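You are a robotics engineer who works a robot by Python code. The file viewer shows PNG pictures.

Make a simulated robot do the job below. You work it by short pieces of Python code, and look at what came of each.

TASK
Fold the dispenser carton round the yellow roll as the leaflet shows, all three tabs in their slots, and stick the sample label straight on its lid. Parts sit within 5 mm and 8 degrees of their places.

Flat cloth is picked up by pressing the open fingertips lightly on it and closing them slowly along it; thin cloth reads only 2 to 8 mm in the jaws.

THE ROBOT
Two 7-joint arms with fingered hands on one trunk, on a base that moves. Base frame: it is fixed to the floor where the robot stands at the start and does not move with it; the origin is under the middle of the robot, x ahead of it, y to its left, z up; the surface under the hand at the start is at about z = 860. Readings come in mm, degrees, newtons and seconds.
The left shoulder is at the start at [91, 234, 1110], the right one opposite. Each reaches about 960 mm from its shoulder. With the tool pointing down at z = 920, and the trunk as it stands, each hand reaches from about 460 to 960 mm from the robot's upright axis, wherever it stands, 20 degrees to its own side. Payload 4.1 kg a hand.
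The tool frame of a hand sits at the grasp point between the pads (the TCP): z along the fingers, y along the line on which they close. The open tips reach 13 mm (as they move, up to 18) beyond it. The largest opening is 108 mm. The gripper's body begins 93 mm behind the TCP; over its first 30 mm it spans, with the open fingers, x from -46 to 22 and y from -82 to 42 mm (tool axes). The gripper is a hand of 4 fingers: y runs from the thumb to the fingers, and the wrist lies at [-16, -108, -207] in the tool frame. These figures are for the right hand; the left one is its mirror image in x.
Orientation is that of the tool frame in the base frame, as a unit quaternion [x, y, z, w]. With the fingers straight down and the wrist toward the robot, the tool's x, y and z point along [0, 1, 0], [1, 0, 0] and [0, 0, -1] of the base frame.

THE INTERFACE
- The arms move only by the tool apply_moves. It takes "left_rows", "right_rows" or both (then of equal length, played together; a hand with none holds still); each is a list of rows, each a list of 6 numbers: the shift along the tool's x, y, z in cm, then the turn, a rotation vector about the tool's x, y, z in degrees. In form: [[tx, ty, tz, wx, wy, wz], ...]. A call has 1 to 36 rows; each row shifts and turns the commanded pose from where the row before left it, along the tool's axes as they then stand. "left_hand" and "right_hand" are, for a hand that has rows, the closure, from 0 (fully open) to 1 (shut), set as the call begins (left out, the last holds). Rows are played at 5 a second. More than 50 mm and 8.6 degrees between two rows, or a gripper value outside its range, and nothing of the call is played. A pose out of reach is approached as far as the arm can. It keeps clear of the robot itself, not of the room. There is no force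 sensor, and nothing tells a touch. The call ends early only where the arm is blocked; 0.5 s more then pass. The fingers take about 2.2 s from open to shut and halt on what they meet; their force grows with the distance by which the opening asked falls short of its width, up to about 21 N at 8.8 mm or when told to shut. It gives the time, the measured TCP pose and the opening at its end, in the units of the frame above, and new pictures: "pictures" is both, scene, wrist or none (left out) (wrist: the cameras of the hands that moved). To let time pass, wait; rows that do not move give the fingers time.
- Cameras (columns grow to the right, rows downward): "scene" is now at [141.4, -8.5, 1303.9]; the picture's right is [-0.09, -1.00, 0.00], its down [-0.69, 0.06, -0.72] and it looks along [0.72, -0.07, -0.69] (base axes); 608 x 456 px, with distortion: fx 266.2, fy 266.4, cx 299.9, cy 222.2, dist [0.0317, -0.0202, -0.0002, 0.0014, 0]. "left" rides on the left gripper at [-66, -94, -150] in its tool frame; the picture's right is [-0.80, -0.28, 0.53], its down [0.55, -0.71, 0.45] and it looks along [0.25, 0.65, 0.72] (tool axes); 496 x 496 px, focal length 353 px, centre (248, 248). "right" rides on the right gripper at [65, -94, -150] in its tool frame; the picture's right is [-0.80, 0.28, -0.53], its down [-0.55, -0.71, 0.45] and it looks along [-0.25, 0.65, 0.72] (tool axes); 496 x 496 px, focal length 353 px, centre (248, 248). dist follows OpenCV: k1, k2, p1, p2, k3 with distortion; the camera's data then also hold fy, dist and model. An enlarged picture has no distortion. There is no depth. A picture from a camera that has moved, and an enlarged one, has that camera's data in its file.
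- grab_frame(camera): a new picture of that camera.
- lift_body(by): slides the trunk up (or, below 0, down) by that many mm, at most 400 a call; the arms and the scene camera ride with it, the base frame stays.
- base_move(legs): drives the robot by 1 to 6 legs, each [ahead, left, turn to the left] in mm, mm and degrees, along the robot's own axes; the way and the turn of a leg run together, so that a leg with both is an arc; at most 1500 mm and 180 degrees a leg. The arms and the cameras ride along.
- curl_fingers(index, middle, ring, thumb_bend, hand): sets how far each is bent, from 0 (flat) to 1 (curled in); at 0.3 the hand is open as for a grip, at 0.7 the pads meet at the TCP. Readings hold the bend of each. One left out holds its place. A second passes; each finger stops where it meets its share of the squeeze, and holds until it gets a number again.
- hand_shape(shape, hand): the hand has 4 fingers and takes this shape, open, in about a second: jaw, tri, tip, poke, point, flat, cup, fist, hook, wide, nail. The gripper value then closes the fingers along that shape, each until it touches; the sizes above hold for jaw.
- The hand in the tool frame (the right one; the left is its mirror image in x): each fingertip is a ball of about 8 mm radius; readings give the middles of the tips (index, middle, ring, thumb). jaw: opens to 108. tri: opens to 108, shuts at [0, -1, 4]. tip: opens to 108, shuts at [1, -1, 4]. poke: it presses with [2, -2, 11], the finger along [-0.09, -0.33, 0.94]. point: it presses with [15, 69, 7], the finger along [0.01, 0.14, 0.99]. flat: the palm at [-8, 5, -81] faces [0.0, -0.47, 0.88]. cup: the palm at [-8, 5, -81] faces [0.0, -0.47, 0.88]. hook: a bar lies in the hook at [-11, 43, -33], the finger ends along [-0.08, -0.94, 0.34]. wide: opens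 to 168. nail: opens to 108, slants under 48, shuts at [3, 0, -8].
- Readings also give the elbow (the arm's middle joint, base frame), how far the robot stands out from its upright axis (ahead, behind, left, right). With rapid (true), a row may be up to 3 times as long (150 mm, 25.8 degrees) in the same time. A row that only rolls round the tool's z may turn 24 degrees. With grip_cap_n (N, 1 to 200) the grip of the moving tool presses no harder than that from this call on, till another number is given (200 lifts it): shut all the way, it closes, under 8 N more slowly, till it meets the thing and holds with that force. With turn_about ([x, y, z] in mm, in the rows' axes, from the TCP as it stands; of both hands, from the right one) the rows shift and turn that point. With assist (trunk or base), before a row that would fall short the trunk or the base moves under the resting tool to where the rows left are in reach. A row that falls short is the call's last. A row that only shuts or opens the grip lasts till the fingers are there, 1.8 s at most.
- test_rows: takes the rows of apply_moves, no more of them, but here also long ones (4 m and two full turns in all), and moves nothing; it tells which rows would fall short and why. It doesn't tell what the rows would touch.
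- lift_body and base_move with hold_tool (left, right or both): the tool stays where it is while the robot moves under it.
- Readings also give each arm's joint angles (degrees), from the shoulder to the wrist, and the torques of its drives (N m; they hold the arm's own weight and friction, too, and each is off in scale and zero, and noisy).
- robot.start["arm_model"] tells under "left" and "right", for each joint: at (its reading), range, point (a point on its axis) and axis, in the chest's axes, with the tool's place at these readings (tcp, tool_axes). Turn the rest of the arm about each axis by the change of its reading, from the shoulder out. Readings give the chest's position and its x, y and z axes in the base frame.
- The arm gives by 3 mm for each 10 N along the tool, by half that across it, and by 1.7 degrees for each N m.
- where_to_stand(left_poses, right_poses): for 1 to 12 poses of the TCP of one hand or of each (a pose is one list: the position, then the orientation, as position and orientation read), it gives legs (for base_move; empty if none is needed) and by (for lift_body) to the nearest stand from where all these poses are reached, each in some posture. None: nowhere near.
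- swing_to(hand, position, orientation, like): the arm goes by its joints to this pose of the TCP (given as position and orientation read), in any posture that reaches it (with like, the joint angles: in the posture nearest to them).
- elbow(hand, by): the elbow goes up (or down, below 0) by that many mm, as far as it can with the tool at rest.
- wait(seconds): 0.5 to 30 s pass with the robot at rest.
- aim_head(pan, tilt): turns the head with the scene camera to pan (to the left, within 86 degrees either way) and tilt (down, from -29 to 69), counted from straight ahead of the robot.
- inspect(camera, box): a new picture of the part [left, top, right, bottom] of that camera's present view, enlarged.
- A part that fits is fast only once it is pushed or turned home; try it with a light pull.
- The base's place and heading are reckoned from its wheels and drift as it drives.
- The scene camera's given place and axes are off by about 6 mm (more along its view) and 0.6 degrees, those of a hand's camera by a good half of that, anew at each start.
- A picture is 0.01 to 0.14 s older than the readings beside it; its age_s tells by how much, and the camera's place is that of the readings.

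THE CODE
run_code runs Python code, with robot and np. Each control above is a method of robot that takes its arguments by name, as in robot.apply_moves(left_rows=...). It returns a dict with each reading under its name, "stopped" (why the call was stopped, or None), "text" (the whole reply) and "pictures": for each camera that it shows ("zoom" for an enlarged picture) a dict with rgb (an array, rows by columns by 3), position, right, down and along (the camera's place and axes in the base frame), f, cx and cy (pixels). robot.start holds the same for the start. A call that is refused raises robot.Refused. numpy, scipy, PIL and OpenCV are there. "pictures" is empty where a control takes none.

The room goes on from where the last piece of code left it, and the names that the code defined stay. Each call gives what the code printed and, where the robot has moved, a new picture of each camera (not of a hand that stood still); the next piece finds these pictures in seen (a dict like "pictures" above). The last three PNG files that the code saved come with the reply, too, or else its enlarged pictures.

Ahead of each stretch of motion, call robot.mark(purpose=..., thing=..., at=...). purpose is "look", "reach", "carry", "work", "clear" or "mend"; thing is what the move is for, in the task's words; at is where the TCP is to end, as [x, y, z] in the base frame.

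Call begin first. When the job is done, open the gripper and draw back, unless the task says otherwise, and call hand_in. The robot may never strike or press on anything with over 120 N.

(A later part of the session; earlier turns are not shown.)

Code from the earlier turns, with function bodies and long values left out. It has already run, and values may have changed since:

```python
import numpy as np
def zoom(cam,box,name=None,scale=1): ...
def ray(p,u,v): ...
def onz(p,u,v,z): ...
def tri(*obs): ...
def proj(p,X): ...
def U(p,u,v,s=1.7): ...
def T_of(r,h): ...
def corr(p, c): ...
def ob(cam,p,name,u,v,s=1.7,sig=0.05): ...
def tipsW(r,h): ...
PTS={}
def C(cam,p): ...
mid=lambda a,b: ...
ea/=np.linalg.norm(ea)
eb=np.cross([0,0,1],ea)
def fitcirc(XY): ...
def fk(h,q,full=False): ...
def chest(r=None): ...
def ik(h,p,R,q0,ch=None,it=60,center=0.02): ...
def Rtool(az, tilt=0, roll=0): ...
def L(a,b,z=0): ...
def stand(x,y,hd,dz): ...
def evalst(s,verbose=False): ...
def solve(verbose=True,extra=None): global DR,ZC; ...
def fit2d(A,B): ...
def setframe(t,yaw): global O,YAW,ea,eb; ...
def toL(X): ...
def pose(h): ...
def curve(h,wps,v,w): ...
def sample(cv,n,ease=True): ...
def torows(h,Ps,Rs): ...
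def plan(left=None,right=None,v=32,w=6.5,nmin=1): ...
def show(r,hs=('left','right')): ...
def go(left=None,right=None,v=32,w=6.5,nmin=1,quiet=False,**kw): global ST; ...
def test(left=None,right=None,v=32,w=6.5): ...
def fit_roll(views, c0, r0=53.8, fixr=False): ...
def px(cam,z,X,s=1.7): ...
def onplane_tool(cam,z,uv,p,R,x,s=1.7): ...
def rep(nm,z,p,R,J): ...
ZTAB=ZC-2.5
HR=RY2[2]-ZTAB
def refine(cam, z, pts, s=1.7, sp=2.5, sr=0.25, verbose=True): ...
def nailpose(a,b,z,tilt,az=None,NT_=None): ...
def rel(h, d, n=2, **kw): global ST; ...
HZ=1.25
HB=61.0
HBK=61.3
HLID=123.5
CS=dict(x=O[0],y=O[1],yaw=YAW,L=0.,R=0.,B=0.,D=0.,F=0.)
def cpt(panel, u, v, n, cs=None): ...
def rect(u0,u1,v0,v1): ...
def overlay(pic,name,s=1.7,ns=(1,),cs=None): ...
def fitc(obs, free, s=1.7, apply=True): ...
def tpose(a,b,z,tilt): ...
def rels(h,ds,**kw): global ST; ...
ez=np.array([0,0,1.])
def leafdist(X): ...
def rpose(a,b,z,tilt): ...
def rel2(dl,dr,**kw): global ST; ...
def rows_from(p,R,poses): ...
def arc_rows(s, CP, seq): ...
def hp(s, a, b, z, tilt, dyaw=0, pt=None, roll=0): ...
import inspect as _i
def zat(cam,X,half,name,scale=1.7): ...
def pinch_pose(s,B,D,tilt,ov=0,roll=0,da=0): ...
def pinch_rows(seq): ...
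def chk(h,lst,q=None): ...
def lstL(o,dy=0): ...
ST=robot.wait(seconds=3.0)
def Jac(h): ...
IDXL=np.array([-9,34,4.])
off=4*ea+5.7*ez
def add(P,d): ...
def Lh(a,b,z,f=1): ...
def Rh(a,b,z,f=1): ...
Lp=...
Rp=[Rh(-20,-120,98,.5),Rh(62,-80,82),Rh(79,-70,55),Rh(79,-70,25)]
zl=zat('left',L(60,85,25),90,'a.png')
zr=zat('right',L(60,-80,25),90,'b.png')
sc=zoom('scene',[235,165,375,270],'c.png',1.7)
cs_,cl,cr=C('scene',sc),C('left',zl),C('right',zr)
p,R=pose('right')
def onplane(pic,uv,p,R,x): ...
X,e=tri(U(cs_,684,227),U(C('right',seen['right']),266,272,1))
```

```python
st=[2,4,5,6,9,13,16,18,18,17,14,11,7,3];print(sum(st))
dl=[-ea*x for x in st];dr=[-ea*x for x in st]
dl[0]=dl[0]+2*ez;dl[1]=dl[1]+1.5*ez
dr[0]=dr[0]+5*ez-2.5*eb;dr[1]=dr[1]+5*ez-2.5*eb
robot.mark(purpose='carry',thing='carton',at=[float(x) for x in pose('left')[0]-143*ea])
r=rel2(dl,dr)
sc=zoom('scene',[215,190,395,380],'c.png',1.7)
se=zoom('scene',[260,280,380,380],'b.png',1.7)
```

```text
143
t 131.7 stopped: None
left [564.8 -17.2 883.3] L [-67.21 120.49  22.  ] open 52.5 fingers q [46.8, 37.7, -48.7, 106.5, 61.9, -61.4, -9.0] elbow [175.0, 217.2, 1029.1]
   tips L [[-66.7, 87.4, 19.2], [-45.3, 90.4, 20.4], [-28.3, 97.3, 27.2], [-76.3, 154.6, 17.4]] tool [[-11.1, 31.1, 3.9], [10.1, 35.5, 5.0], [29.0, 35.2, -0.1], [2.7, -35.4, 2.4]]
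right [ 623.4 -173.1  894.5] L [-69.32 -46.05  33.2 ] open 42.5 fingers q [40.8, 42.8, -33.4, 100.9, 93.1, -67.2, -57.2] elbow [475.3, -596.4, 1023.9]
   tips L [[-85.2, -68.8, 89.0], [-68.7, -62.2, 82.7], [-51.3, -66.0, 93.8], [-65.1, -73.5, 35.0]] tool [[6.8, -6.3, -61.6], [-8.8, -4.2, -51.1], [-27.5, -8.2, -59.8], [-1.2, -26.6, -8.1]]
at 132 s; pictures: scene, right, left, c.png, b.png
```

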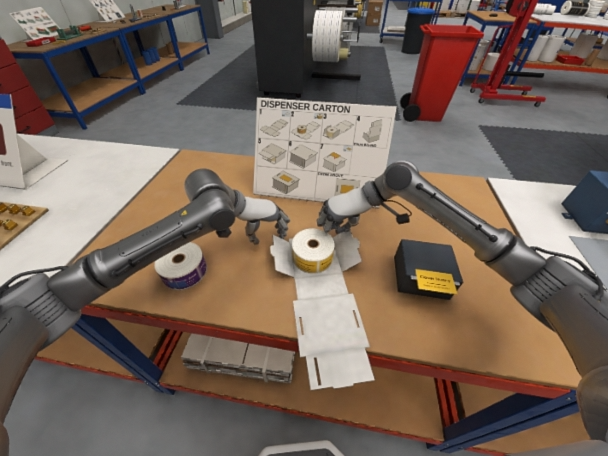

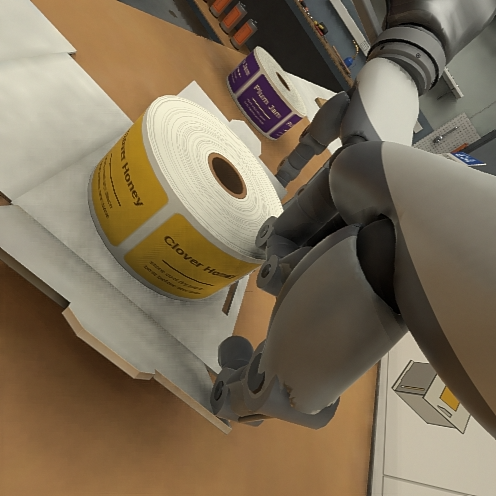

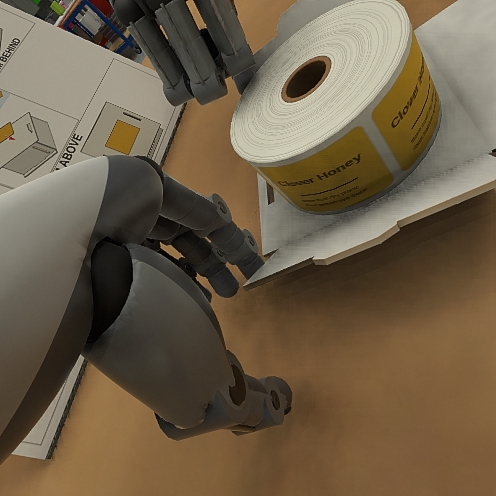

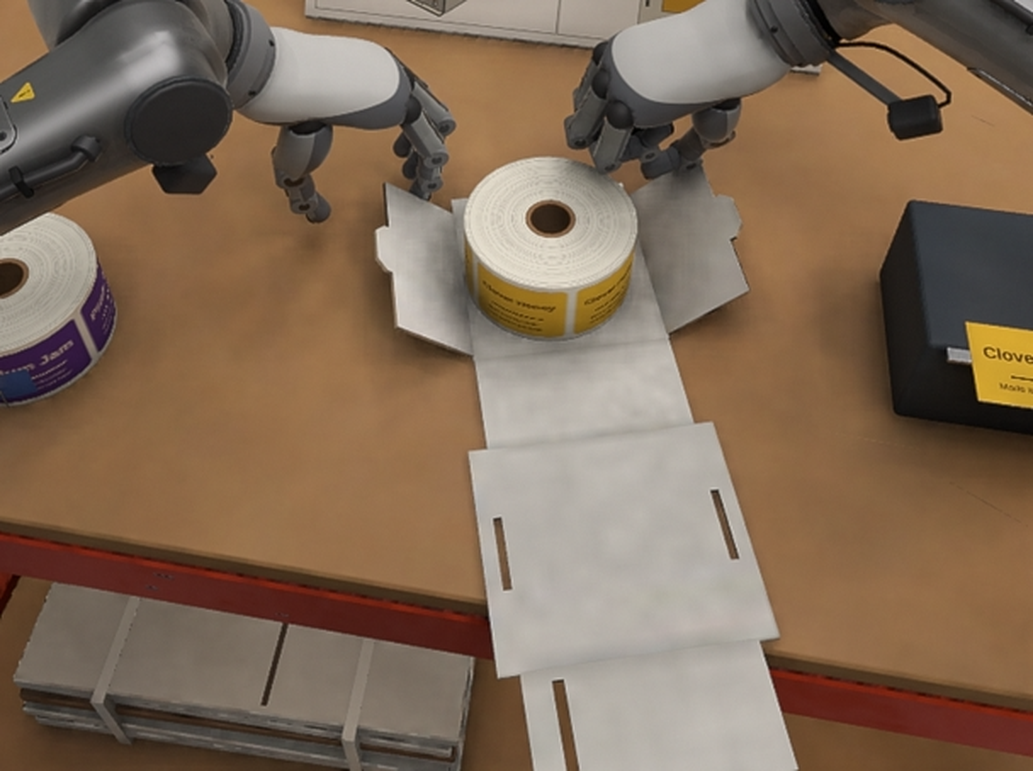

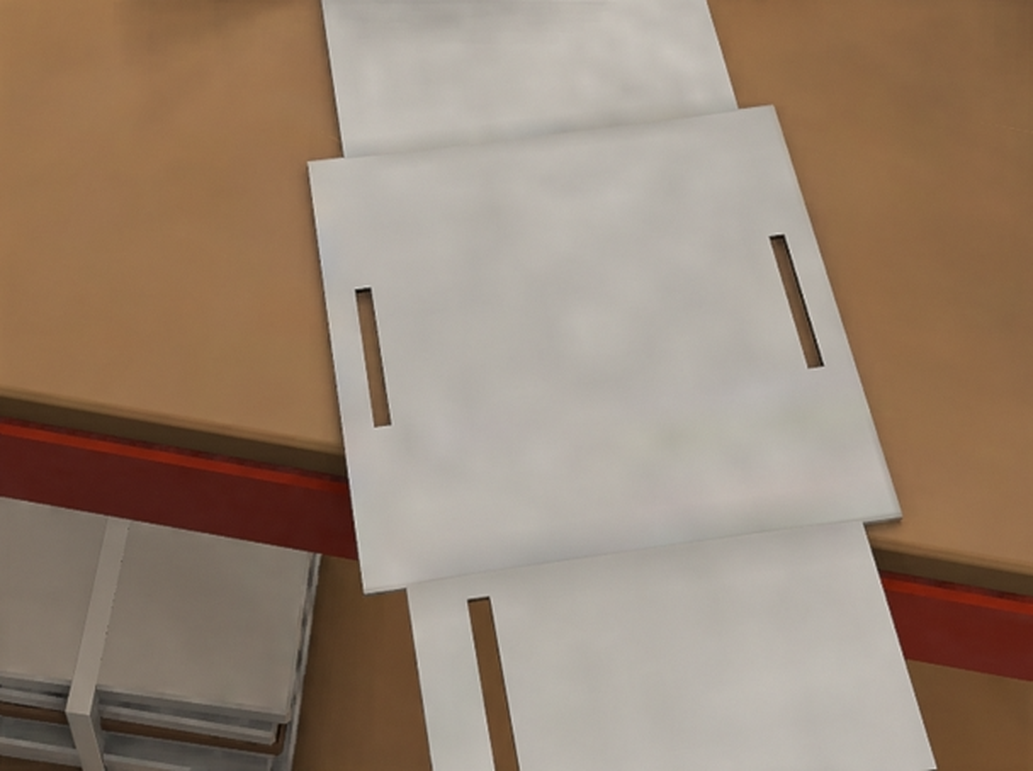

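```python
cs_,ce=C('scene',sc),C('scene',se)
cl,cr=C('left',seen['left']),C('right',seen['right'])
CS.update(x=550,y=-152,yaw=24,B=1,D=-1)
obs=[(ce,('D',HLID,71.9,1),(363,591)),(ce,('D',HLID,-71.9,1),(902,516)),(ce,('D',1,71.9,1),(308,161)),(ce,('D',1,-71.9,1),(774,106)),
(cs_,('base',-61,61,1),(472,353)),(cs_,('base',-61,-61,1),(668,333)),(cs_,('base',71.5,61,1),(451,199)),
(cs_,('L',59.8,58.3,1),(387,183)),(cs_,('L',59.8,-58.3,1),(396,325)),(cs_,('R',59.8,-58.3,1),(748,287))]
fitc(obs,['x','y','yaw','L','R'])
overlay(cs_,'a.png')
E=[toL(onz(*U(ce,*uv),ZTAB)) for uv in [(0,388),(340,442),(875,545),(1033,571)]];print(np.round(E,1))
print('beam top outer edge',[np.round(toL(onz(*U(ce,*uv),ZTAB-15)),1) for uv in [(0,433),(345,489)]])
print('roll',toL(onz(*U(cs_,550,217),ZTAB+55.8)))
print('purple',toL(np.array([411,151,ZTAB+53])))
for k in PTS:
    if k.startswith('lab'): print(k,np.round(toL(PTS[k]),1))
show(ST)
```

```text
{'x': 558.1, 'y': -152.08, 'yaw': 25.27, 'L': 40.11, 'R': 39.88} res mm [1.2 1.4 0.7 0.9 3.5 2.3 0.6 1.8 0.6 0.7]
[[-179.6  164.     0. ]
 [-206.7   72.6    0. ]
 [-252.   -63.5    0. ]
 [-263.7 -102.3    0. ]]
beam top outer edge [array([-185.5,  165.8,  -15. ]), array([-213.5,   72.1,  -15. ])]
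roll [ 0.2  5.6 55.8]
purple [ -3.63 336.87  53.  ]
lab_fr [-144.4 -277.7   75.1]
lab_nl [-169.7 -190.2   74.9]
lab_nr [-192.1 -262.7   74.9]
lab_fl [-122.1 -204.6   75.8]
t 131.7 stopped: None
left [564.8 -17.2 883.3] L [ 63.64 119.1   22.  ] open 52.5 fingers q [46.8, 37.7, -48.7, 106.5, 61.9, -61.4, -9.0] elbow [175.0, 217.2, 1029.1]
   tips L [[61.9, 86.0, 19.2], [83.5, 87.6, 20.4], [100.9, 93.3, 27.2], [56.9, 153.7, 17.4]] tool [[-11.1, 31.1, 3.9], [10.1, 35.5, 5.0], [29.0, 35.2, -0.1], [2.7, -35.4, 2.4]]
right [ 623.4 -173.1  894.5] L [ 50.08 -46.89  33.2 ] open 42.5 fingers q [40.8, 42.8, -33.4, 100.9, 93.1, -67.2, -57.2] elbow [475.3, -596.4, 1023.9]
   tips L [[32.6, -68.5, 89.0], [49.6, -63.0, 82.7], [66.7, -68.0, 93.8], [52.4, -74.6, 35.0]] tool [[6.8, -6.3, -61.6], [-8.8, -4.2, -51.1], [-27.5, -8.2, -59.8], [-1.2, -26.6, -8.1]]
at 132 s; pictures: a.png
```

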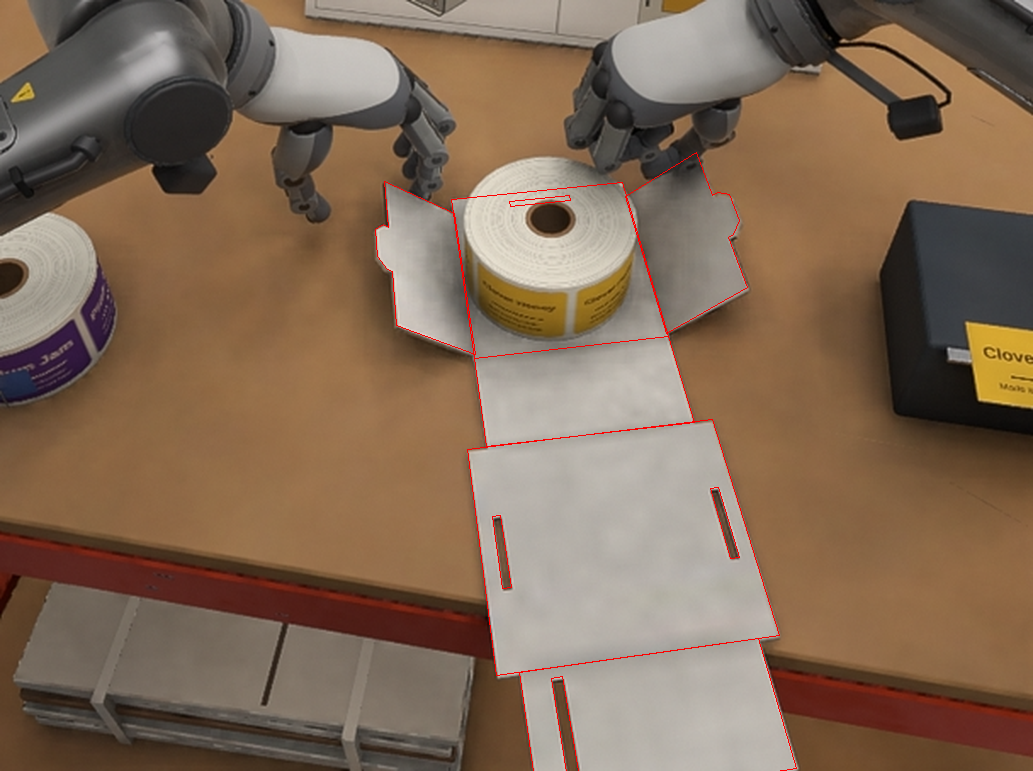

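```python
pl,Rl=pose('left');pr,Rr=pose('right')
Lp=[(pl+7*ea+12*ez-3*eb,Rl),(pl+6*ea+48*ez+6*eb,Rl),hp(1,35,115,88,14,pt=IDXL,dyaw=8)]
Rp=[(pr+5*ea+14*ez+4*eb,Rr),(pr+6*ea+50*ez-12*eb,Rr),hp(-1,40,-140,122,30)]
robot.mark(purpose='clear',thing='carton side walls',at=[float(x) for x in Lp[-1][0]])
r=go(left=Lp,right=Rp,v=22)
ST=robot.curl_fingers(thumb_bend=0.3,hand='right')
ST=robot.curl_fingers(thumb_bend=0.42,hand='left')
robot.mark(purpose='reach',thing='carton lid',at=[float(x) for x in pose('left')[0]-80*ea])
ST=robot.base_move(legs=[[-80,0,0]]);show(ST);print(ST['text'][-900:])
sc=zoom('scene',[215,180,395,350],'c.png',1.7)
```

```text
t 134.3 stopped: None
left [530.4   0.8 945.6] L [ 40.22 150.07  84.3 ] open 56.6 fingers q [45.1, 45.0, -38.3, 110.2, 85.3, -61.0, -22.5] elbow [139.0, 252.7, 1048.3]
   tips L [[37.3, 114.4, 89.9], [55.3, 116.2, 87.8], [73.8, 120.4, 92.6], [38.0, 183.9, 73.6]] tool [[-8.0, 35.2, 2.9], [10.1, 35.5, 5.0], [29.0, 35.2, -0.1], [2.7, -35.4, 2.4]]
right [ 641.7 -235.5  987.2] L [  39.98 -111.13  125.9 ] open 42.5 fingers q [41.2, 48.4, -20.2, 91.8, 118.5, -77.2, -58.3] elbow [479.9, -627.1, 1052.0]
   tips L [[33.2, -147.3, 176.1], [48.8, -140.2, 168.1], [67.5, -148.0, 173.7], [41.3, -138.2, 119.7]] tool [[6.8, -6.3, -61.6], [-8.8, -4.2, -51.1], [-27.5, -8.2, -59.8], [-1.2, -26.6, -8.1]]
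   err left [0.85 0.61 0.64] [0.09 0.4  0.17] rows 7
   err right [ 0.45  0.89 -1.56] [-0.02 -0.13  0.18] rows 7
t 138.2 stopped: None
left [456.9 -29.6 943.8] L [-39.22 153.96  82.5 ] open 66.4 fingers q [45.1, 45.0, -38.3, 110.1, 85.3, -61.0, -22.6] elbow [65.9, 223.2, 1049.1]
   tips L [[-42.2, 118.3, 88.1], [-24.1, 120.1, 86.0], [-5.6, 124.3, 90.8], [-41.5, 197.1, 69.5]] tool [[-8.0, 35.2, 2.9], [10.1, 35.5, 5.0], [29.0, 35.2, -0.1], [3.9, -44.9, 2.4]]
right [ 568.3 -266.1  986.9] L [ -39.45 -107.47  125.6 ] open 70.6 fingers q [41.3, 48.3, -20.2, 91.7, 118.5, -77.2, -58.3] elbow [408.0, -656.8, 1051.6]
   tips L [[-46.2, -143.6, 175.9], [-30.6, -136.5, 167.9], [-11.9, -144.2, 173.4], [-31.9, -158.7, 94.0]] tool [[6.8, -6.3, -61.6], [-8.8, -4.2, -51.1], [-27.5, -8.2, -59.8], [-7.3, -60.2, 1.9]]
 2.4]]
left_joint angles: [45.1, 45.0, -38.3, 110.1, 85.3, -61.0, -22.6]
left_joint torques: [21.26, 5.49, 11.32, 5.37, -0.44, 0.81, 0.18]
left_elbow: [65.9, 223.2, 1049.1]
right_position: [568.3, -266.1, 986.9]
right_orientation: [-0.213, 0.942, 0.251, -0.056]
right_opening: 70.6
right_shape: fingers
right_bend: [1.0, 0.93, 0.95, 0.24]
right_fingertips: [[6.8, -6.3, -61.6], [-8.8, -4.2, -51.1], [-27.5, -8.2, -59.8], [-7.3, -60.2, 1.9]]
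right_joint angles: [41.3, 48.3, -20.2, 91.7, 118.5, -77.2, -58.3]
right_joint torques: [20.53, 11.62, 9.87, 5.77, 0.56, 0.57, -0.08]
right_elbow: [408.0, -656.8, 1051.6]
trunk travel left (down, up): [-719.0, 221.0]
robot x, y, heading: [-80.3, -336.2, 22.6]
stands out: [703.0, 289.0, 540.0, 571.0]
chest position: [-76.6, -334.5, 1212.3]
chest axes: [[0.9235, 0.3836, -0.0049], [-0.3836, 0.9235, 0.0004], [0.0047, 0.0015, 1.0]]
head pan, tilt: [-5.4, 43.6]
at 138 s; pictures: scene, right, left, c.png
```

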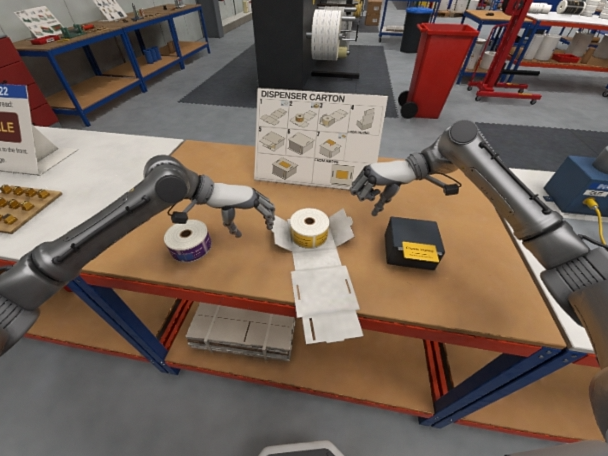

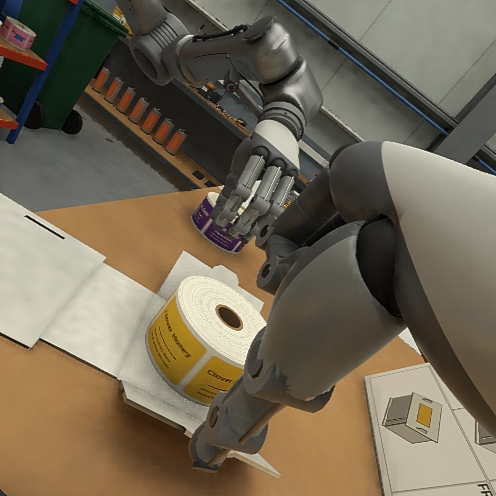

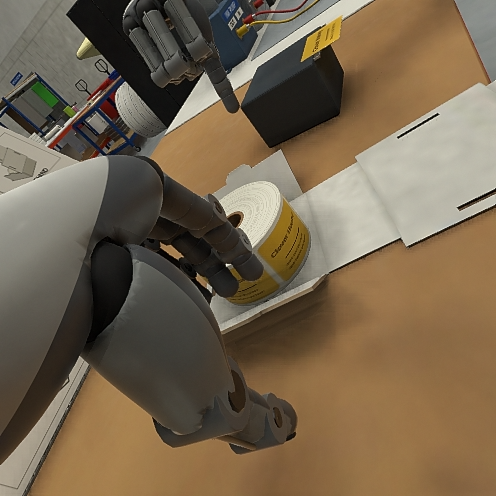

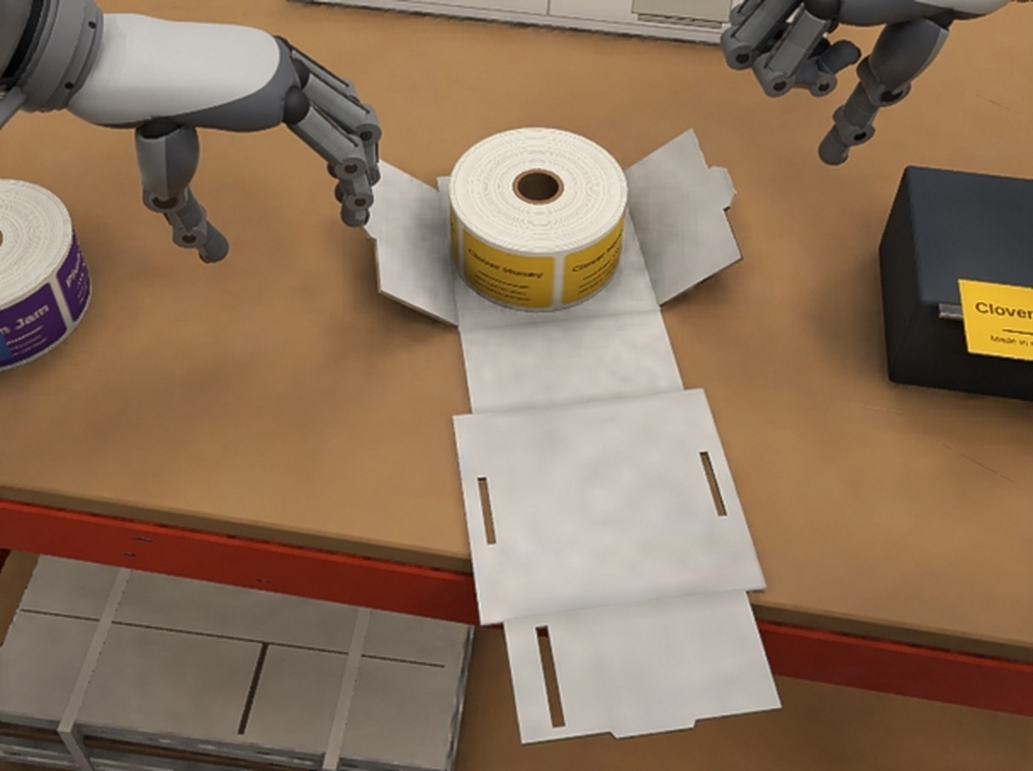

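```python
cs_=C('scene',sc)
zl=zoom('left',[200,60,496,356],'a.png',1.7);zr=zoom('right',[0,190,296,486],'b.png',1.7)
cl,cr=C('left',zl),C('right',zr)
obs=[(cs_,('D',HLID,71.9,1),(480,624)),(cs_,('D',HLID,-71.9,1),(766,586)),(cs_,('D',1,71.9,1),(454,415)),(cs_,('D',1,-71.9,1),(702,389)),
(cs_,('base',71.5,61,1),(437,178)),(cs_,('L',59.8,-58.3,1),(381,290)),(cs_,('R',59.8,-58.3,1),(741,256)),(cs_,('R',59.8,58.3,1),(691,129)),(cs_,('F',59,60.7,1),(522,743)),(cs_,('F',59,-60.7,1),(781,707))]
fitc(obs,['x','y','yaw','L','R','F'])
overlay(cl,'a.png');overlay(cr,'b.png');overlay(cs_,'c.png')
```

```text
{'x': 558.27, 'y': -151.27, 'yaw': 25.46, 'L': 41.47, 'R': 37.89, 'F': 0.13} res mm [0.4 0.5 1.2 0.9 0.6 0.2 0.6 0.9 0.2 0.1]
at 138 s; pictures: a.png, b.png, c.png
```

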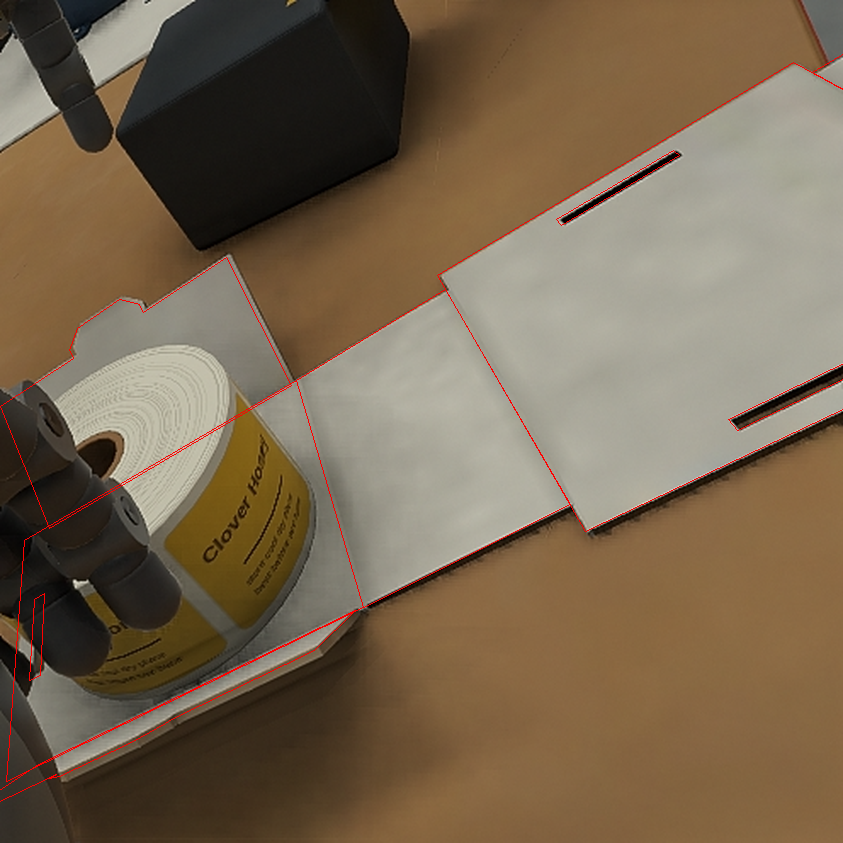

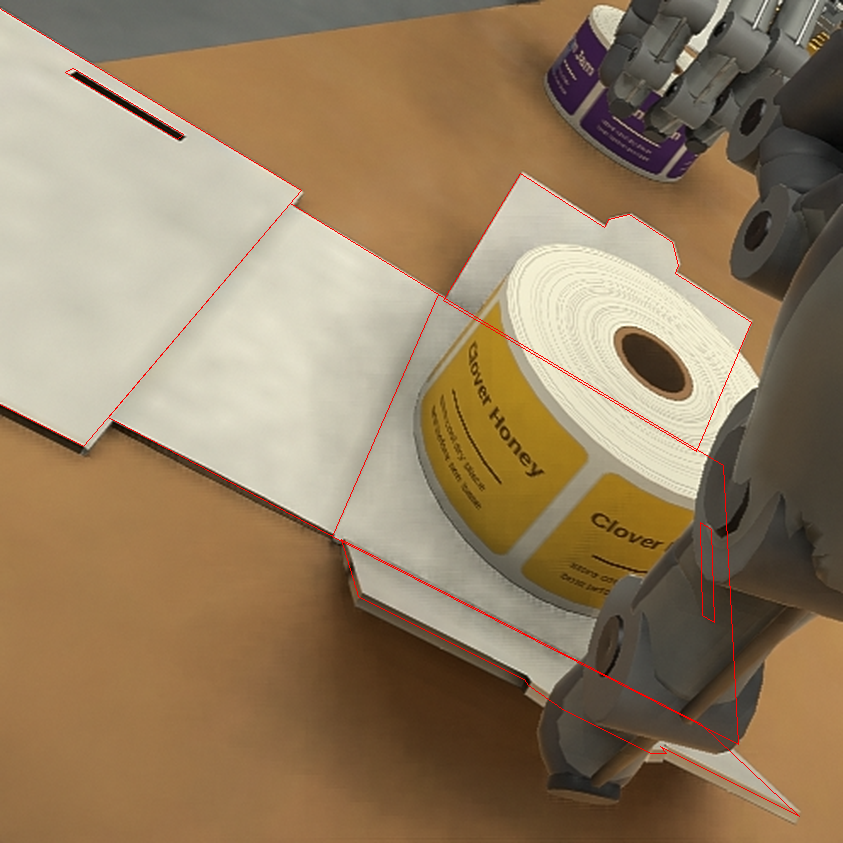

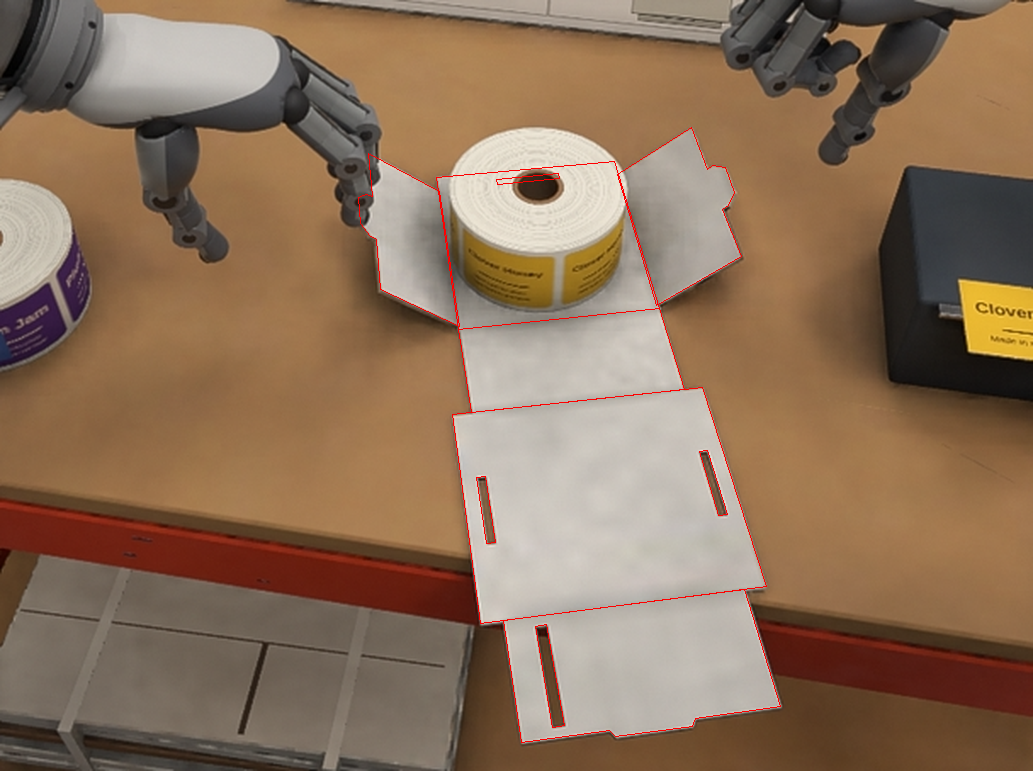

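```python
E=[toL(onz(*U(cs_,*uv),ZTAB)) for uv in [(0,487),(470,554),(766,602),(1033,638)]];print(np.round(E,1))
E=np.array(E);ke=np.polyfit(E[:,1],E[:,0],1);print(ke)
print('beam',[np.round(toL(onz(*U(cs_,*uv),ZTAB-15)),1) for uv in [(0,508),(470,577)]])
def chain(pts,n=5):
    out=[]
    for (a,ra),(b,rb) in zip(pts[:-1],pts[1:]):
        for t in np.linspace(0,1,n): out.append(np.r_[np.array(a)*(1-t)+np.array(b)*t,ra*(1-t)+rb*t])
    return out
THLW=np.array([6.5,-58.5,2.])
SPH=np.array(chain([((29,35,0),8),((29,44,-17),9),((28.5,50,-44),10.5),((27,33,-88),10)])+chain([((10,35.5,4),8),((10,46,-12),9),((10,53,-39),10.5),((9,35,-86),10)])+chain([((-8.5,35,3),8),((-8.5,44.5,-14),9),((-9,50,-41),10.5),((-10,33,-86),10)])+chain([(THLW,8),((3,-60,-22),10),((0,-52,-55),13),((0,-45,-90),16)])+chain([((27,20,-100),22),((22,-50,-135),28)]))
def sph(P): return toL(SPH[:,:3]@P[1].T+P[0]),SPH[:,3]
def rectd(X,o,eu,lu,hw):
    d=X-o;u=d@eu;v=d[:,1];n=d-np.outer(u,eu)-np.outer(v,[0,1,0])
    return np.sqrt((u-np.clip(u,0,lu))**2+(np.abs(v)-np.minimum(np.abs(v),hw))**2+(n**2).sum(1))-1.25
def geo(B,D):
    f=np.radians(B);o=np.array([-HB-HBK*np.cos(f),0,HZ+HBK*np.sin(f)]);f+=np.radians(D)
    return o,np.array([-np.cos(f),0,np.sin(f)]),np.array([-np.sin(f),0,-np.cos(f)])
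def gap(P,B,D):
    X,r=sph(P);o,eu,no=geo(B,D)
    d=np.minimum(rectd(X,o,eu,HLID,71.9),rectd(X,o+eu*HLID,eu,59,60.7))-r
    i=d.argmin();return d[i],i,(X[i]-o)@eu,X[i,1]
def tabgap(P):
    X,r=sph(P);h=(np.polyval(ke,X[:,1])-X[:,0])*np.cos(np.arctan(ke[0]))
    d1=np.hypot(np.maximum(h,0),np.maximum(X[:,2],0));d2=np.hypot(np.maximum(h-6,0),np.maximum(X[:,2]+15,0))
    return (np.minimum(d1,d2)-r).min()
RING=np.array([29,35.2,0.])
def touch(B,D,u,b,tilt,roll=0,dyaw=0):
    o,eu,no=geo(B,D)
    for n in np.arange(110,0,-0.25):
        X=o+eu*u+no*n;P=hp(1,X[0],b,X[2],tilt,pt=RING,roll=roll,dyaw=dyaw)
        if gap(P,B,D)[0]<=0: return P,X
WP=[(0,0,125,42,42,10),(6,0,124,42,42,10),(12,1,120,42,42,10),(20,3,112,42,42,9),(30,6,104,42,42,7),(40,12,97,42,42,4),(50,20,94,42,42,0),(60,27,93,42,42,-4),(70,35,95,43,42,-8),(80,43,100,46,41,-10),(87,51,103,51,40,-10),(89,60,105,55,38,-10),(89,68,107,57,37,-10),(89,75,108,57,38,-10)]
PL=[]
for w in WP:
    P,X=touch(*w);PL.append(P);g=gap(P,*w[:2])
    print(w,'tip',np.round(X),'contact',g[1],np.round(g[2:]),'table',round(tabgap(P),1),'thumb',np.round(toL(P[0]+P[1]@THLW)))
```

```text
[[-133.9  316.     0. ]
 [-206.4   72.2    0. ]
 [-252.   -70.2    0. ]
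 [-287.4 -193.4    0. ]]
[   0.3  -229.32]
beam [array([-137. ,  319.6,  -15. ]), array([-211. ,   72.9,  -15. ])]
(0, 0, 125, 42, 42, 10) tip [-247.    0.  -58.] contact 41 [155.  69.] table 11.6 thumb [-281.  110. -118.]
(6, 0, 124, 42, 42, 10) tip [-252.    0.  -39.] contact 12 [122.  81.] table 16.5 thumb [-285.  110.  -98.]
(12, 1, 120, 42, 42, 10) tip [-251.    0.  -17.] contact 11 [123.  71.] table 18.6 thumb [-285.  110.  -76.]
(20, 3, 112, 42, 42, 9) tip [-244.    0.   13.] contact 11 [124.  71.] table 21.4 thumb [-277.  110.  -47.]
(30, 6, 104, 42, 42, 7) tip [-229.    0.   51.] contact 11 [128.  71.] table 44.2 thumb [-259.  110.  -10.]
(40, 12, 97, 42, 42, 4) tip [-199.    0.   93.] contact 9 [129.  60.] table 33.6 thumb [-226.  110.   30.]
(50, 20, 94, 42, 42, 0) tip [-157.    0.  128.] contact 9 [134.  60.] table 55.5 thumb [-179.  110.   64.]
(60, 27, 93, 42, 42, -4) tip [-107.    0.  147.] contact 9 [136.  60.] table 73.1 thumb [-125.  110.   81.]
(70, 35, 95, 43, 42, -8) tip [-66.   0. 153.] contact 0 [95. 43.] table 78.3 thumb [-80. 111.  86.]
(80, 43, 100, 46, 41, -10) tip [-25.   0. 151.] contact 0 [100.  46.] table 76.6 thumb [-36. 115.  85.]
(87, 51, 103, 51, 40, -10) tip [  6.   0. 138.] contact 0 [103.  51.] table 65.5 thumb [ -5. 121.  74.]
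(89, 60, 105, 55, 38, -10) tip [ 23.   0. 125.] contact 0 [105.  55.] table 54.3 thumb [ 11. 128.  62.]
(89, 68, 107, 57, 37, -10) tip [ 33.   0. 113.] contact 0 [107.  57.] table 43.9 thumb [ 21. 131.  52.]
(89, 75, 108, 57, 38, -10) tip [ 39.   0. 102.] contact 15 [89. 54.] table 31.7 thumb [ 27. 130.  40.]
at 138 s; pictures: none, as the robot has not moved
```

```python
def RP(a,b,z,tilt,roll=0,dyaw=0): return hp(1,a,b,z,tilt,pt=RING,roll=roll,dyaw=dyaw)
AP_=[RP(-120,118,102,27),RP(-232,108,72,39,4),RP(-250,101,-15,42,7),RP(-249,88,-62,42,7),RP(-246,62,-67,42,7),RP(-245,42,-67,42,7)]
cv=curve('left',AP_,26,6.5);Ps,Rs=sample(cv,22)[:2]
for p_,R_ in zip(Ps,Rs):
    R_=R_ if isinstance(R_,np.ndarray) else R_.as_matrix()
    print(np.round(toL(p_+R_@RING)),round(tabgap((p_,R_)),1),round(gap((p_,R_),0,0)[0],1))
test(left=AP_+PL[1:],v=40)
```

```text
[-16. 123.  92.] 58.4 111.9
[-37. 123.  95.] 57.3 103.5
[-58. 122.  97.] 55.8 98.2
[-79. 121.  99.] 53.9 96.5
[-99. 120. 101.] 51.9 96.8
[-120.  118.  102.] 49.7 97.5
[-140.  117.  102.] 46.7 96.9
[-163.  115.   99.] 43.7 93.9
[-185.  114.   94.] 47.7 89.1
[-205.  112.   88.] 56.8 82.9
[-222.  110.   80.] 66.5 75.6
[-232.  108.   72.] 71.3 67.9
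[-238.  106.   59.] 62.8 56.5
[-243.  105.   40.] 50.9 41.9
[-246.  104.   18.] 41.9 27.2
[-249.  102.   -5.] 35.9 22.3
[-251.   99.  -26.] 33.8 23.1
[-250.   95.  -48.] 31.5 28.3
[-249.   88.  -62.] 28.4 27.4
[-247.   68.  -67.] 20.6 17.8
[-245.   51.  -67.] 14.3 10.5
[-245.   42.  -67.] 11.4 6.5
23 every row is in reach
left fingertips at the last pose, as now bent (base frame): [[537.0, -101.0, 956.0], [553.0, -94.0, 958.0], [567.0, -84.0, 965.0], [529.0, -35.0, 910.0]]
at 138 s; pictures: scene
```

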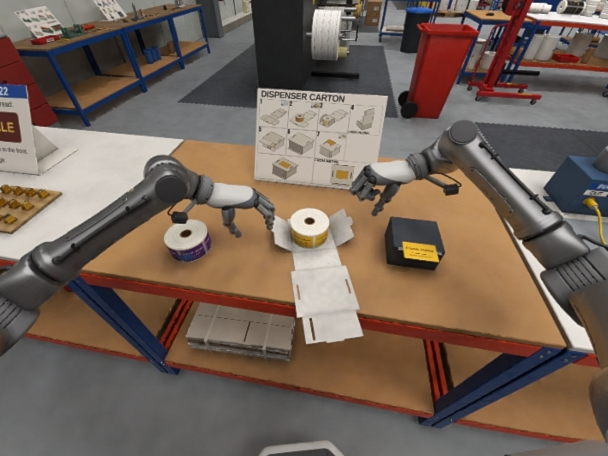

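```python
robot.mark(purpose='reach',thing='carton lid',at=[float(x) for x in AP_[-1][0]])
ST=robot.curl_fingers(thumb_bend=0.32,hand='left')
r=go(left=AP_,v=26)
sc=zoom('scene',[170,200,390,365],'c.png',1.7)
zr=zoom('right',[0,130,250,380],'b.png',1.7)
```

```text
t 143.1 stopped: None
left [ 279.3 -209.6  775.6] L [-276.96   67.24  -85.7 ] open 80.1 fingers q [7.6, 34.4, -41.2, 118.5, 93.8, -41.5, -56.7] elbow [-115.6, 121.8, 891.0]
   tips L [[-282.1, 39.2, -63.4], [-264.4, 37.6, -67.0], [-245.2, 41.3, -65.8], [-275.6, 110.4, -127.3]] tool [[-8.0, 35.2, 2.9], [10.1, 35.5, 5.0], [29.0, 35.2, -0.1], [6.7, -59.6, 1.5]]
   err left [ 0.12 -0.96  1.14] [-0.24  0.14  0.12] rows 18
at 143 s; pictures: scene, left, c.png, b.png
```

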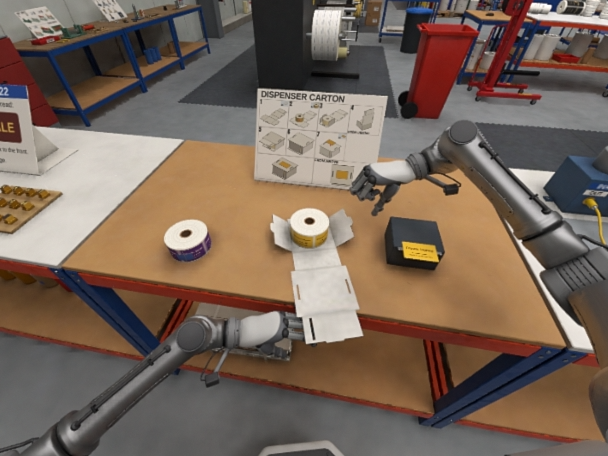

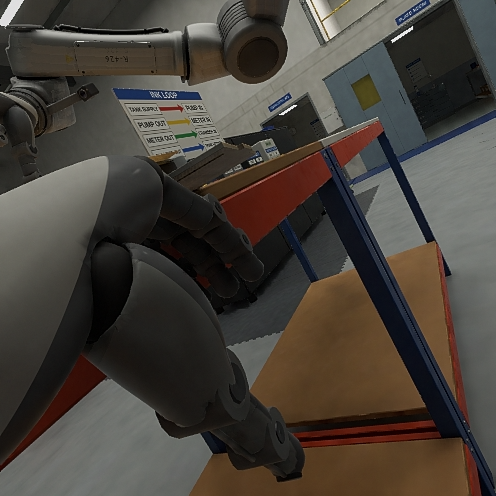

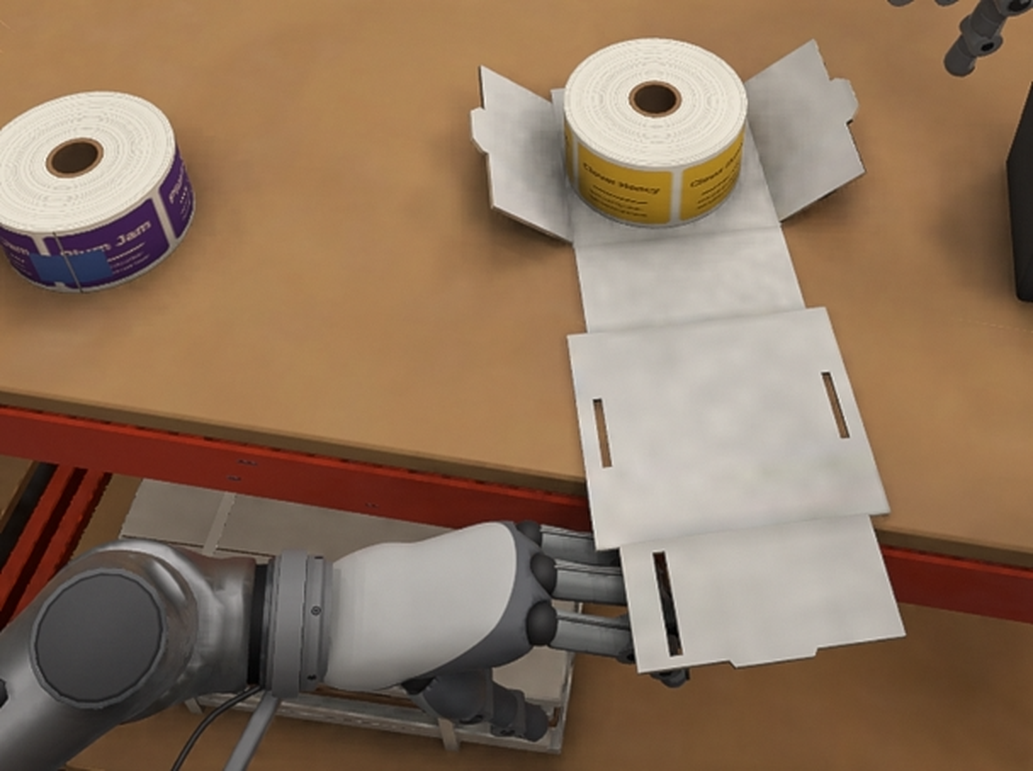

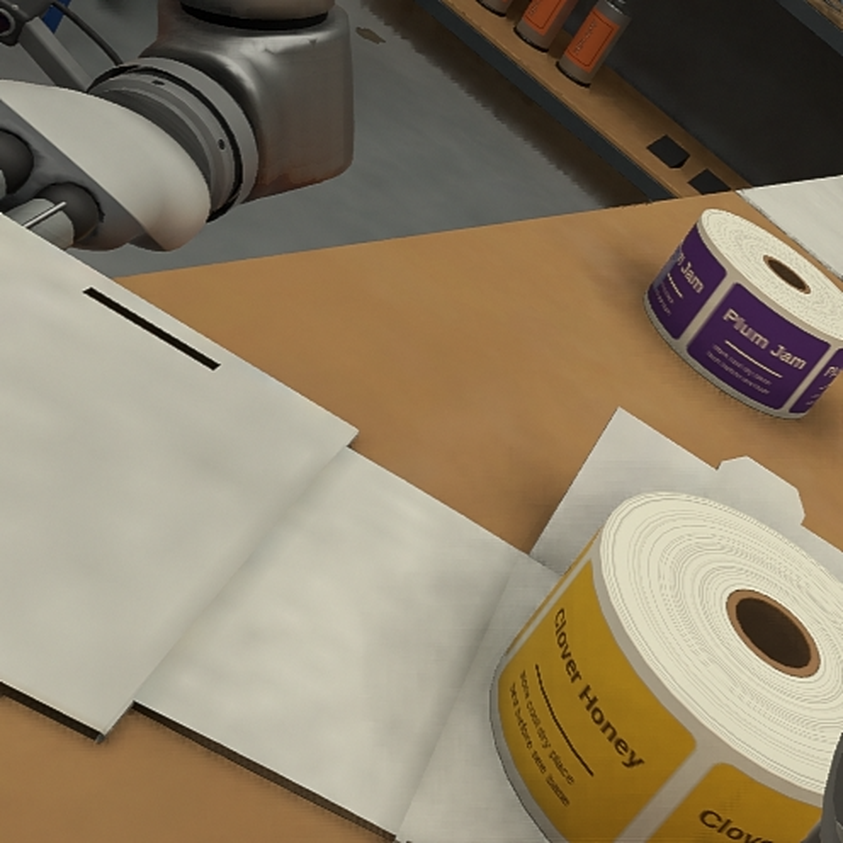

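```python
WP=[(0,0,123,42,42,7),(6,0,119,41,42,7),(12,1,114,40,42,7),(20,3,106,40,42,7),(30,6,99,40,42,6),(40,12,94,40,42,4),(50,20,91,40,42,0),(60,27,91,40,42,-4),(70,35,95,41,42,-7),(80,43,100,45,41,-8),(87,51,103,50,40,-6),(89,60,104,55,38,-3),(89,68,104,57,38,0),(89,74,104,57,40,0)]
PL=[]
for w in WP:
    P,X=touch(*w);PL.append(P);g=gap(P,*w[:2])
    print(w,'tip',np.round(X),'contact',g[1],np.round(g[2:]),'table',round(tabgap(P),1),'thumb',np.round(toL(P[0]+P[1]@THLW)))
robot.mark(purpose='work',thing='carton back and lid',at=[float(x) for x in PL[5][0]])
r=go(left=PL[:6],v=15)
sc=zoom('scene',[200,180,400,350],'c.png',1.7)
zr=zoom('right',[0,60,330,450],'b.png',1.7)
```

```text
(0, 0, 123, 42, 42, 7) tip [-245.    0.  -58.] contact 12 [118.  81.] table 11.7 thumb [-275.  110. -119.]
(6, 0, 119, 41, 42, 7) tip [-247.    0.  -40.] contact 12 [119.  80.] table 12.7 thumb [-277.  109. -101.]
(12, 1, 114, 40, 42, 7) tip [-246.    0.  -20.] contact 12 [121.  79.] table 12.9 thumb [-276.  108.  -81.]
(20, 3, 106, 40, 42, 7) tip [-239.    0.    9.] contact 12 [122.  79.] table 15.0 thumb [-270.  108.  -52.]
(30, 6, 99, 40, 42, 6) tip [-226.    0.   47.] contact 12 [127.  79.] table 39.4 thumb [-255.  108.  -15.]
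(40, 12, 94, 40, 42, 4) tip [-198.    0.   90.] contact 11 [130.  69.] table 30.4 thumb [-225.  108.   27.]
(50, 20, 91, 40, 42, 0) tip [-156.    0.  125.] contact 9 [131.  58.] table 52.7 thumb [-178.  108.   61.]
(60, 27, 91, 40, 42, -4) tip [-107.    0.  145.] contact 9 [134.  58.] table 71.1 thumb [-125.  108.   79.]
(70, 35, 95, 41, 42, -7) tip [-66.   0. 153.] contact 0 [95. 41.] table 78.6 thumb [-81. 109.  87.]
(80, 43, 100, 45, 41, -8) tip [-25.   0. 151.] contact 0 [100.  45.] table 77.0 thumb [-38. 114.  85.]
(87, 51, 103, 50, 40, -6) tip [  6.   0. 138.] contact 0 [103.  50.] table 66.5 thumb [-10. 120.  74.]
(89, 60, 104, 55, 38, -3) tip [ 22.   0. 124.] contact 0 [104.  55.] table 55.7 thumb [  3. 128.  64.]
(89, 68, 104, 57, 38, 0) tip [ 30.   0. 112.] contact 0 [104.  57.] table 44.4 thumb [  8. 130.  52.]
(89, 74, 104, 57, 40, 0) tip [ 35.   0. 102.] contact 0 [104.  57.] table 32.0 thumb [ 12. 127.  40.]
t 146.2 stopped: None
left [ 323.7 -189.1  930.3] L [-228.06   66.67   69.  ] open 80.1 fingers q [19.0, 38.5, -35.6, 132.0, 85.7, -43.3, -31.1] elbow [-53.4, 165.1, 931.0]
   tips L [[-234.8, 38.7, 91.0], [-217.8, 39.3, 87.5], [-197.7, 40.7, 90.7], [-223.9, 109.8, 27.5]] tool [[-8.0, 35.2, 2.9], [9.1, 33.1, 4.2], [29.0, 35.0, -0.1], [6.7, -59.6, 1.5]]
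   err left [0.19 0.66 0.84] [-0.1  -0.35 -0.21] rows 13
at 146 s; pictures: scene, left, c.png, b.png
```

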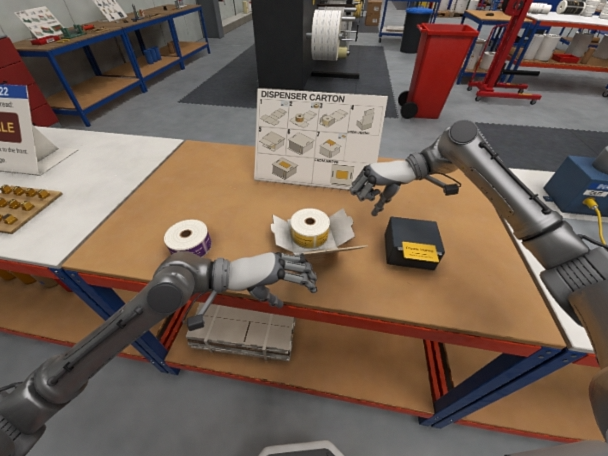

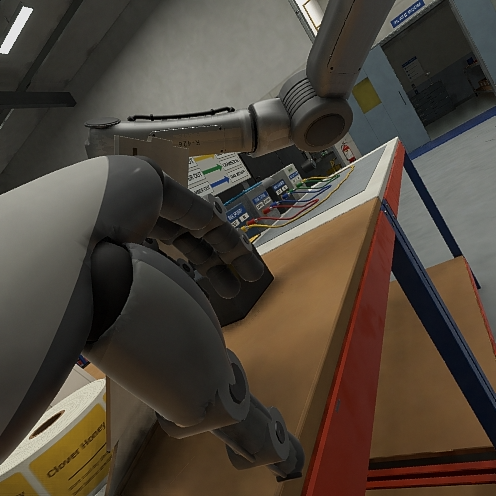

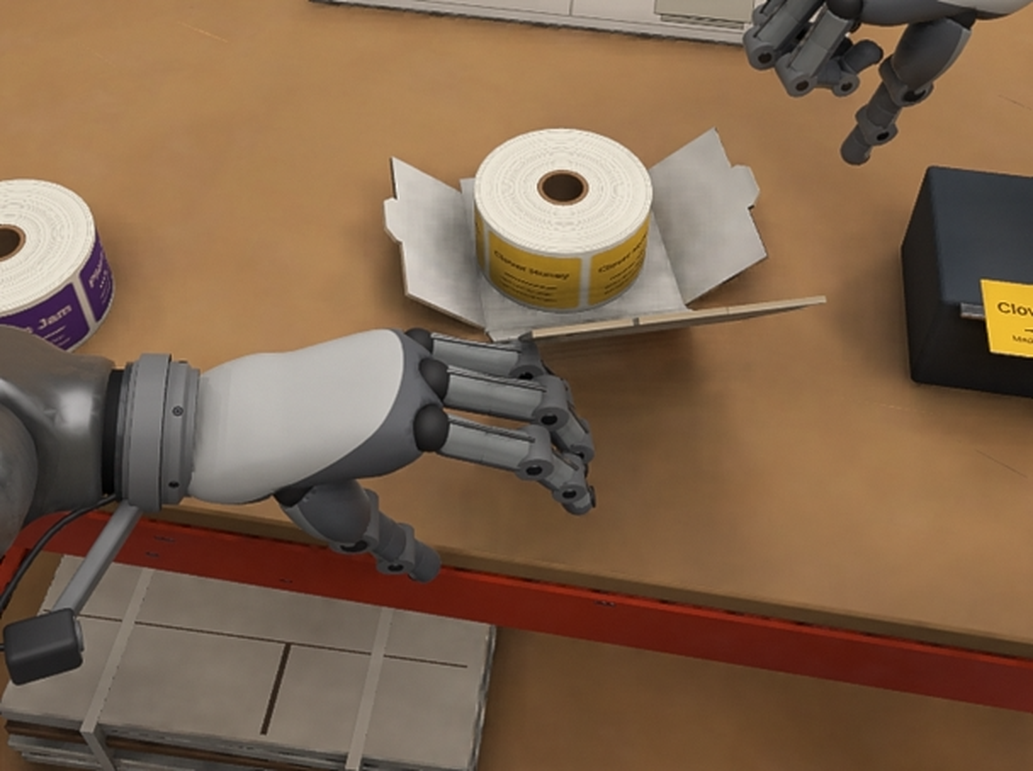

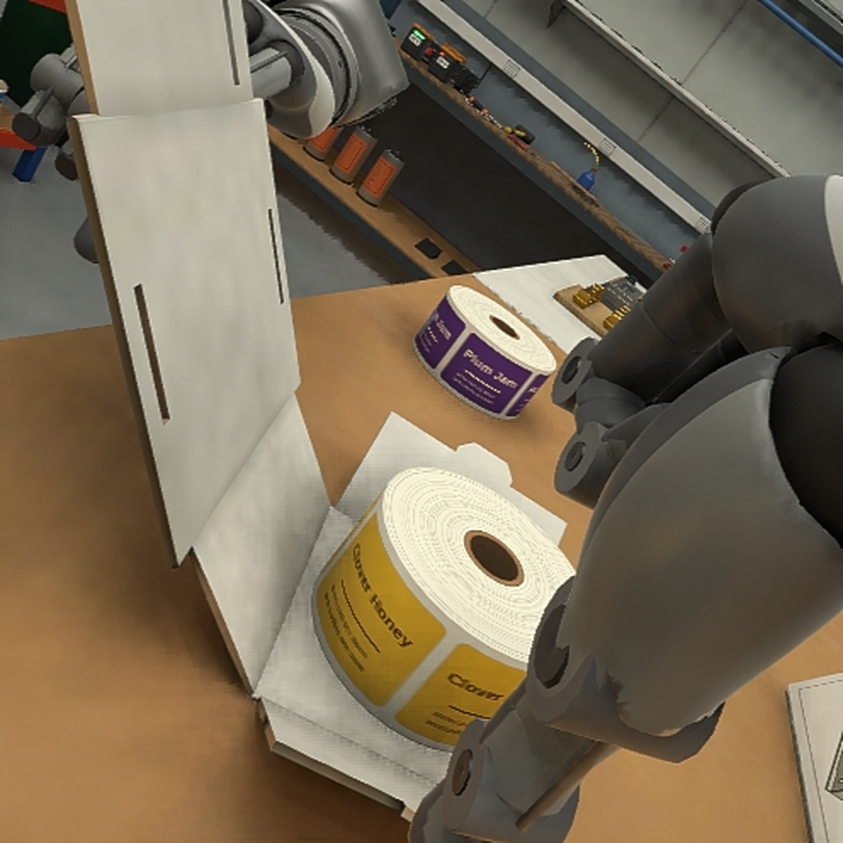

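```python
cs_,cr=C('scene',sc),C('right',zr)
CS.update(B=42,D=10,F=0)
obs=[(cr,('D',HLID,71.9,1),(262,99)),(cr,('D',HLID,-71.9,1),(78,116)),(cr,('D',1,71.9,1),(299,385)),(cr,('D',1,-71.9,1),(178,563)),(cr,('base',-61,61,1),(331,507)),(cr,('base',-61,-61,1),(257,694)),
(cs_,('L',59.8,-58.3,1),(407,291)),(cs_,('R',59.8,-58.3,1),(765,256)),(cs_,('R',59.8,58.3,1),(714,129)),(cs_,('L',59.8,58.3,1),(393,157)),(cs_,('F',59,-60.7,1),(825,297))]
fitc(obs,['x','y','yaw','B','D','F'])
overlay(cr,'b.png');overlay(cs_,'c.png')
```

```text
{'x': 556.82, 'y': -153.12, 'yaw': 26.29, 'B': 42.47, 'D': 10.38, 'F': 0.79} res mm [0.5 1.  1.  1.1 0.5 0.8 1.7 1.1 0.4 1.  1. ]
at 146 s; pictures: b.png, c.png
```

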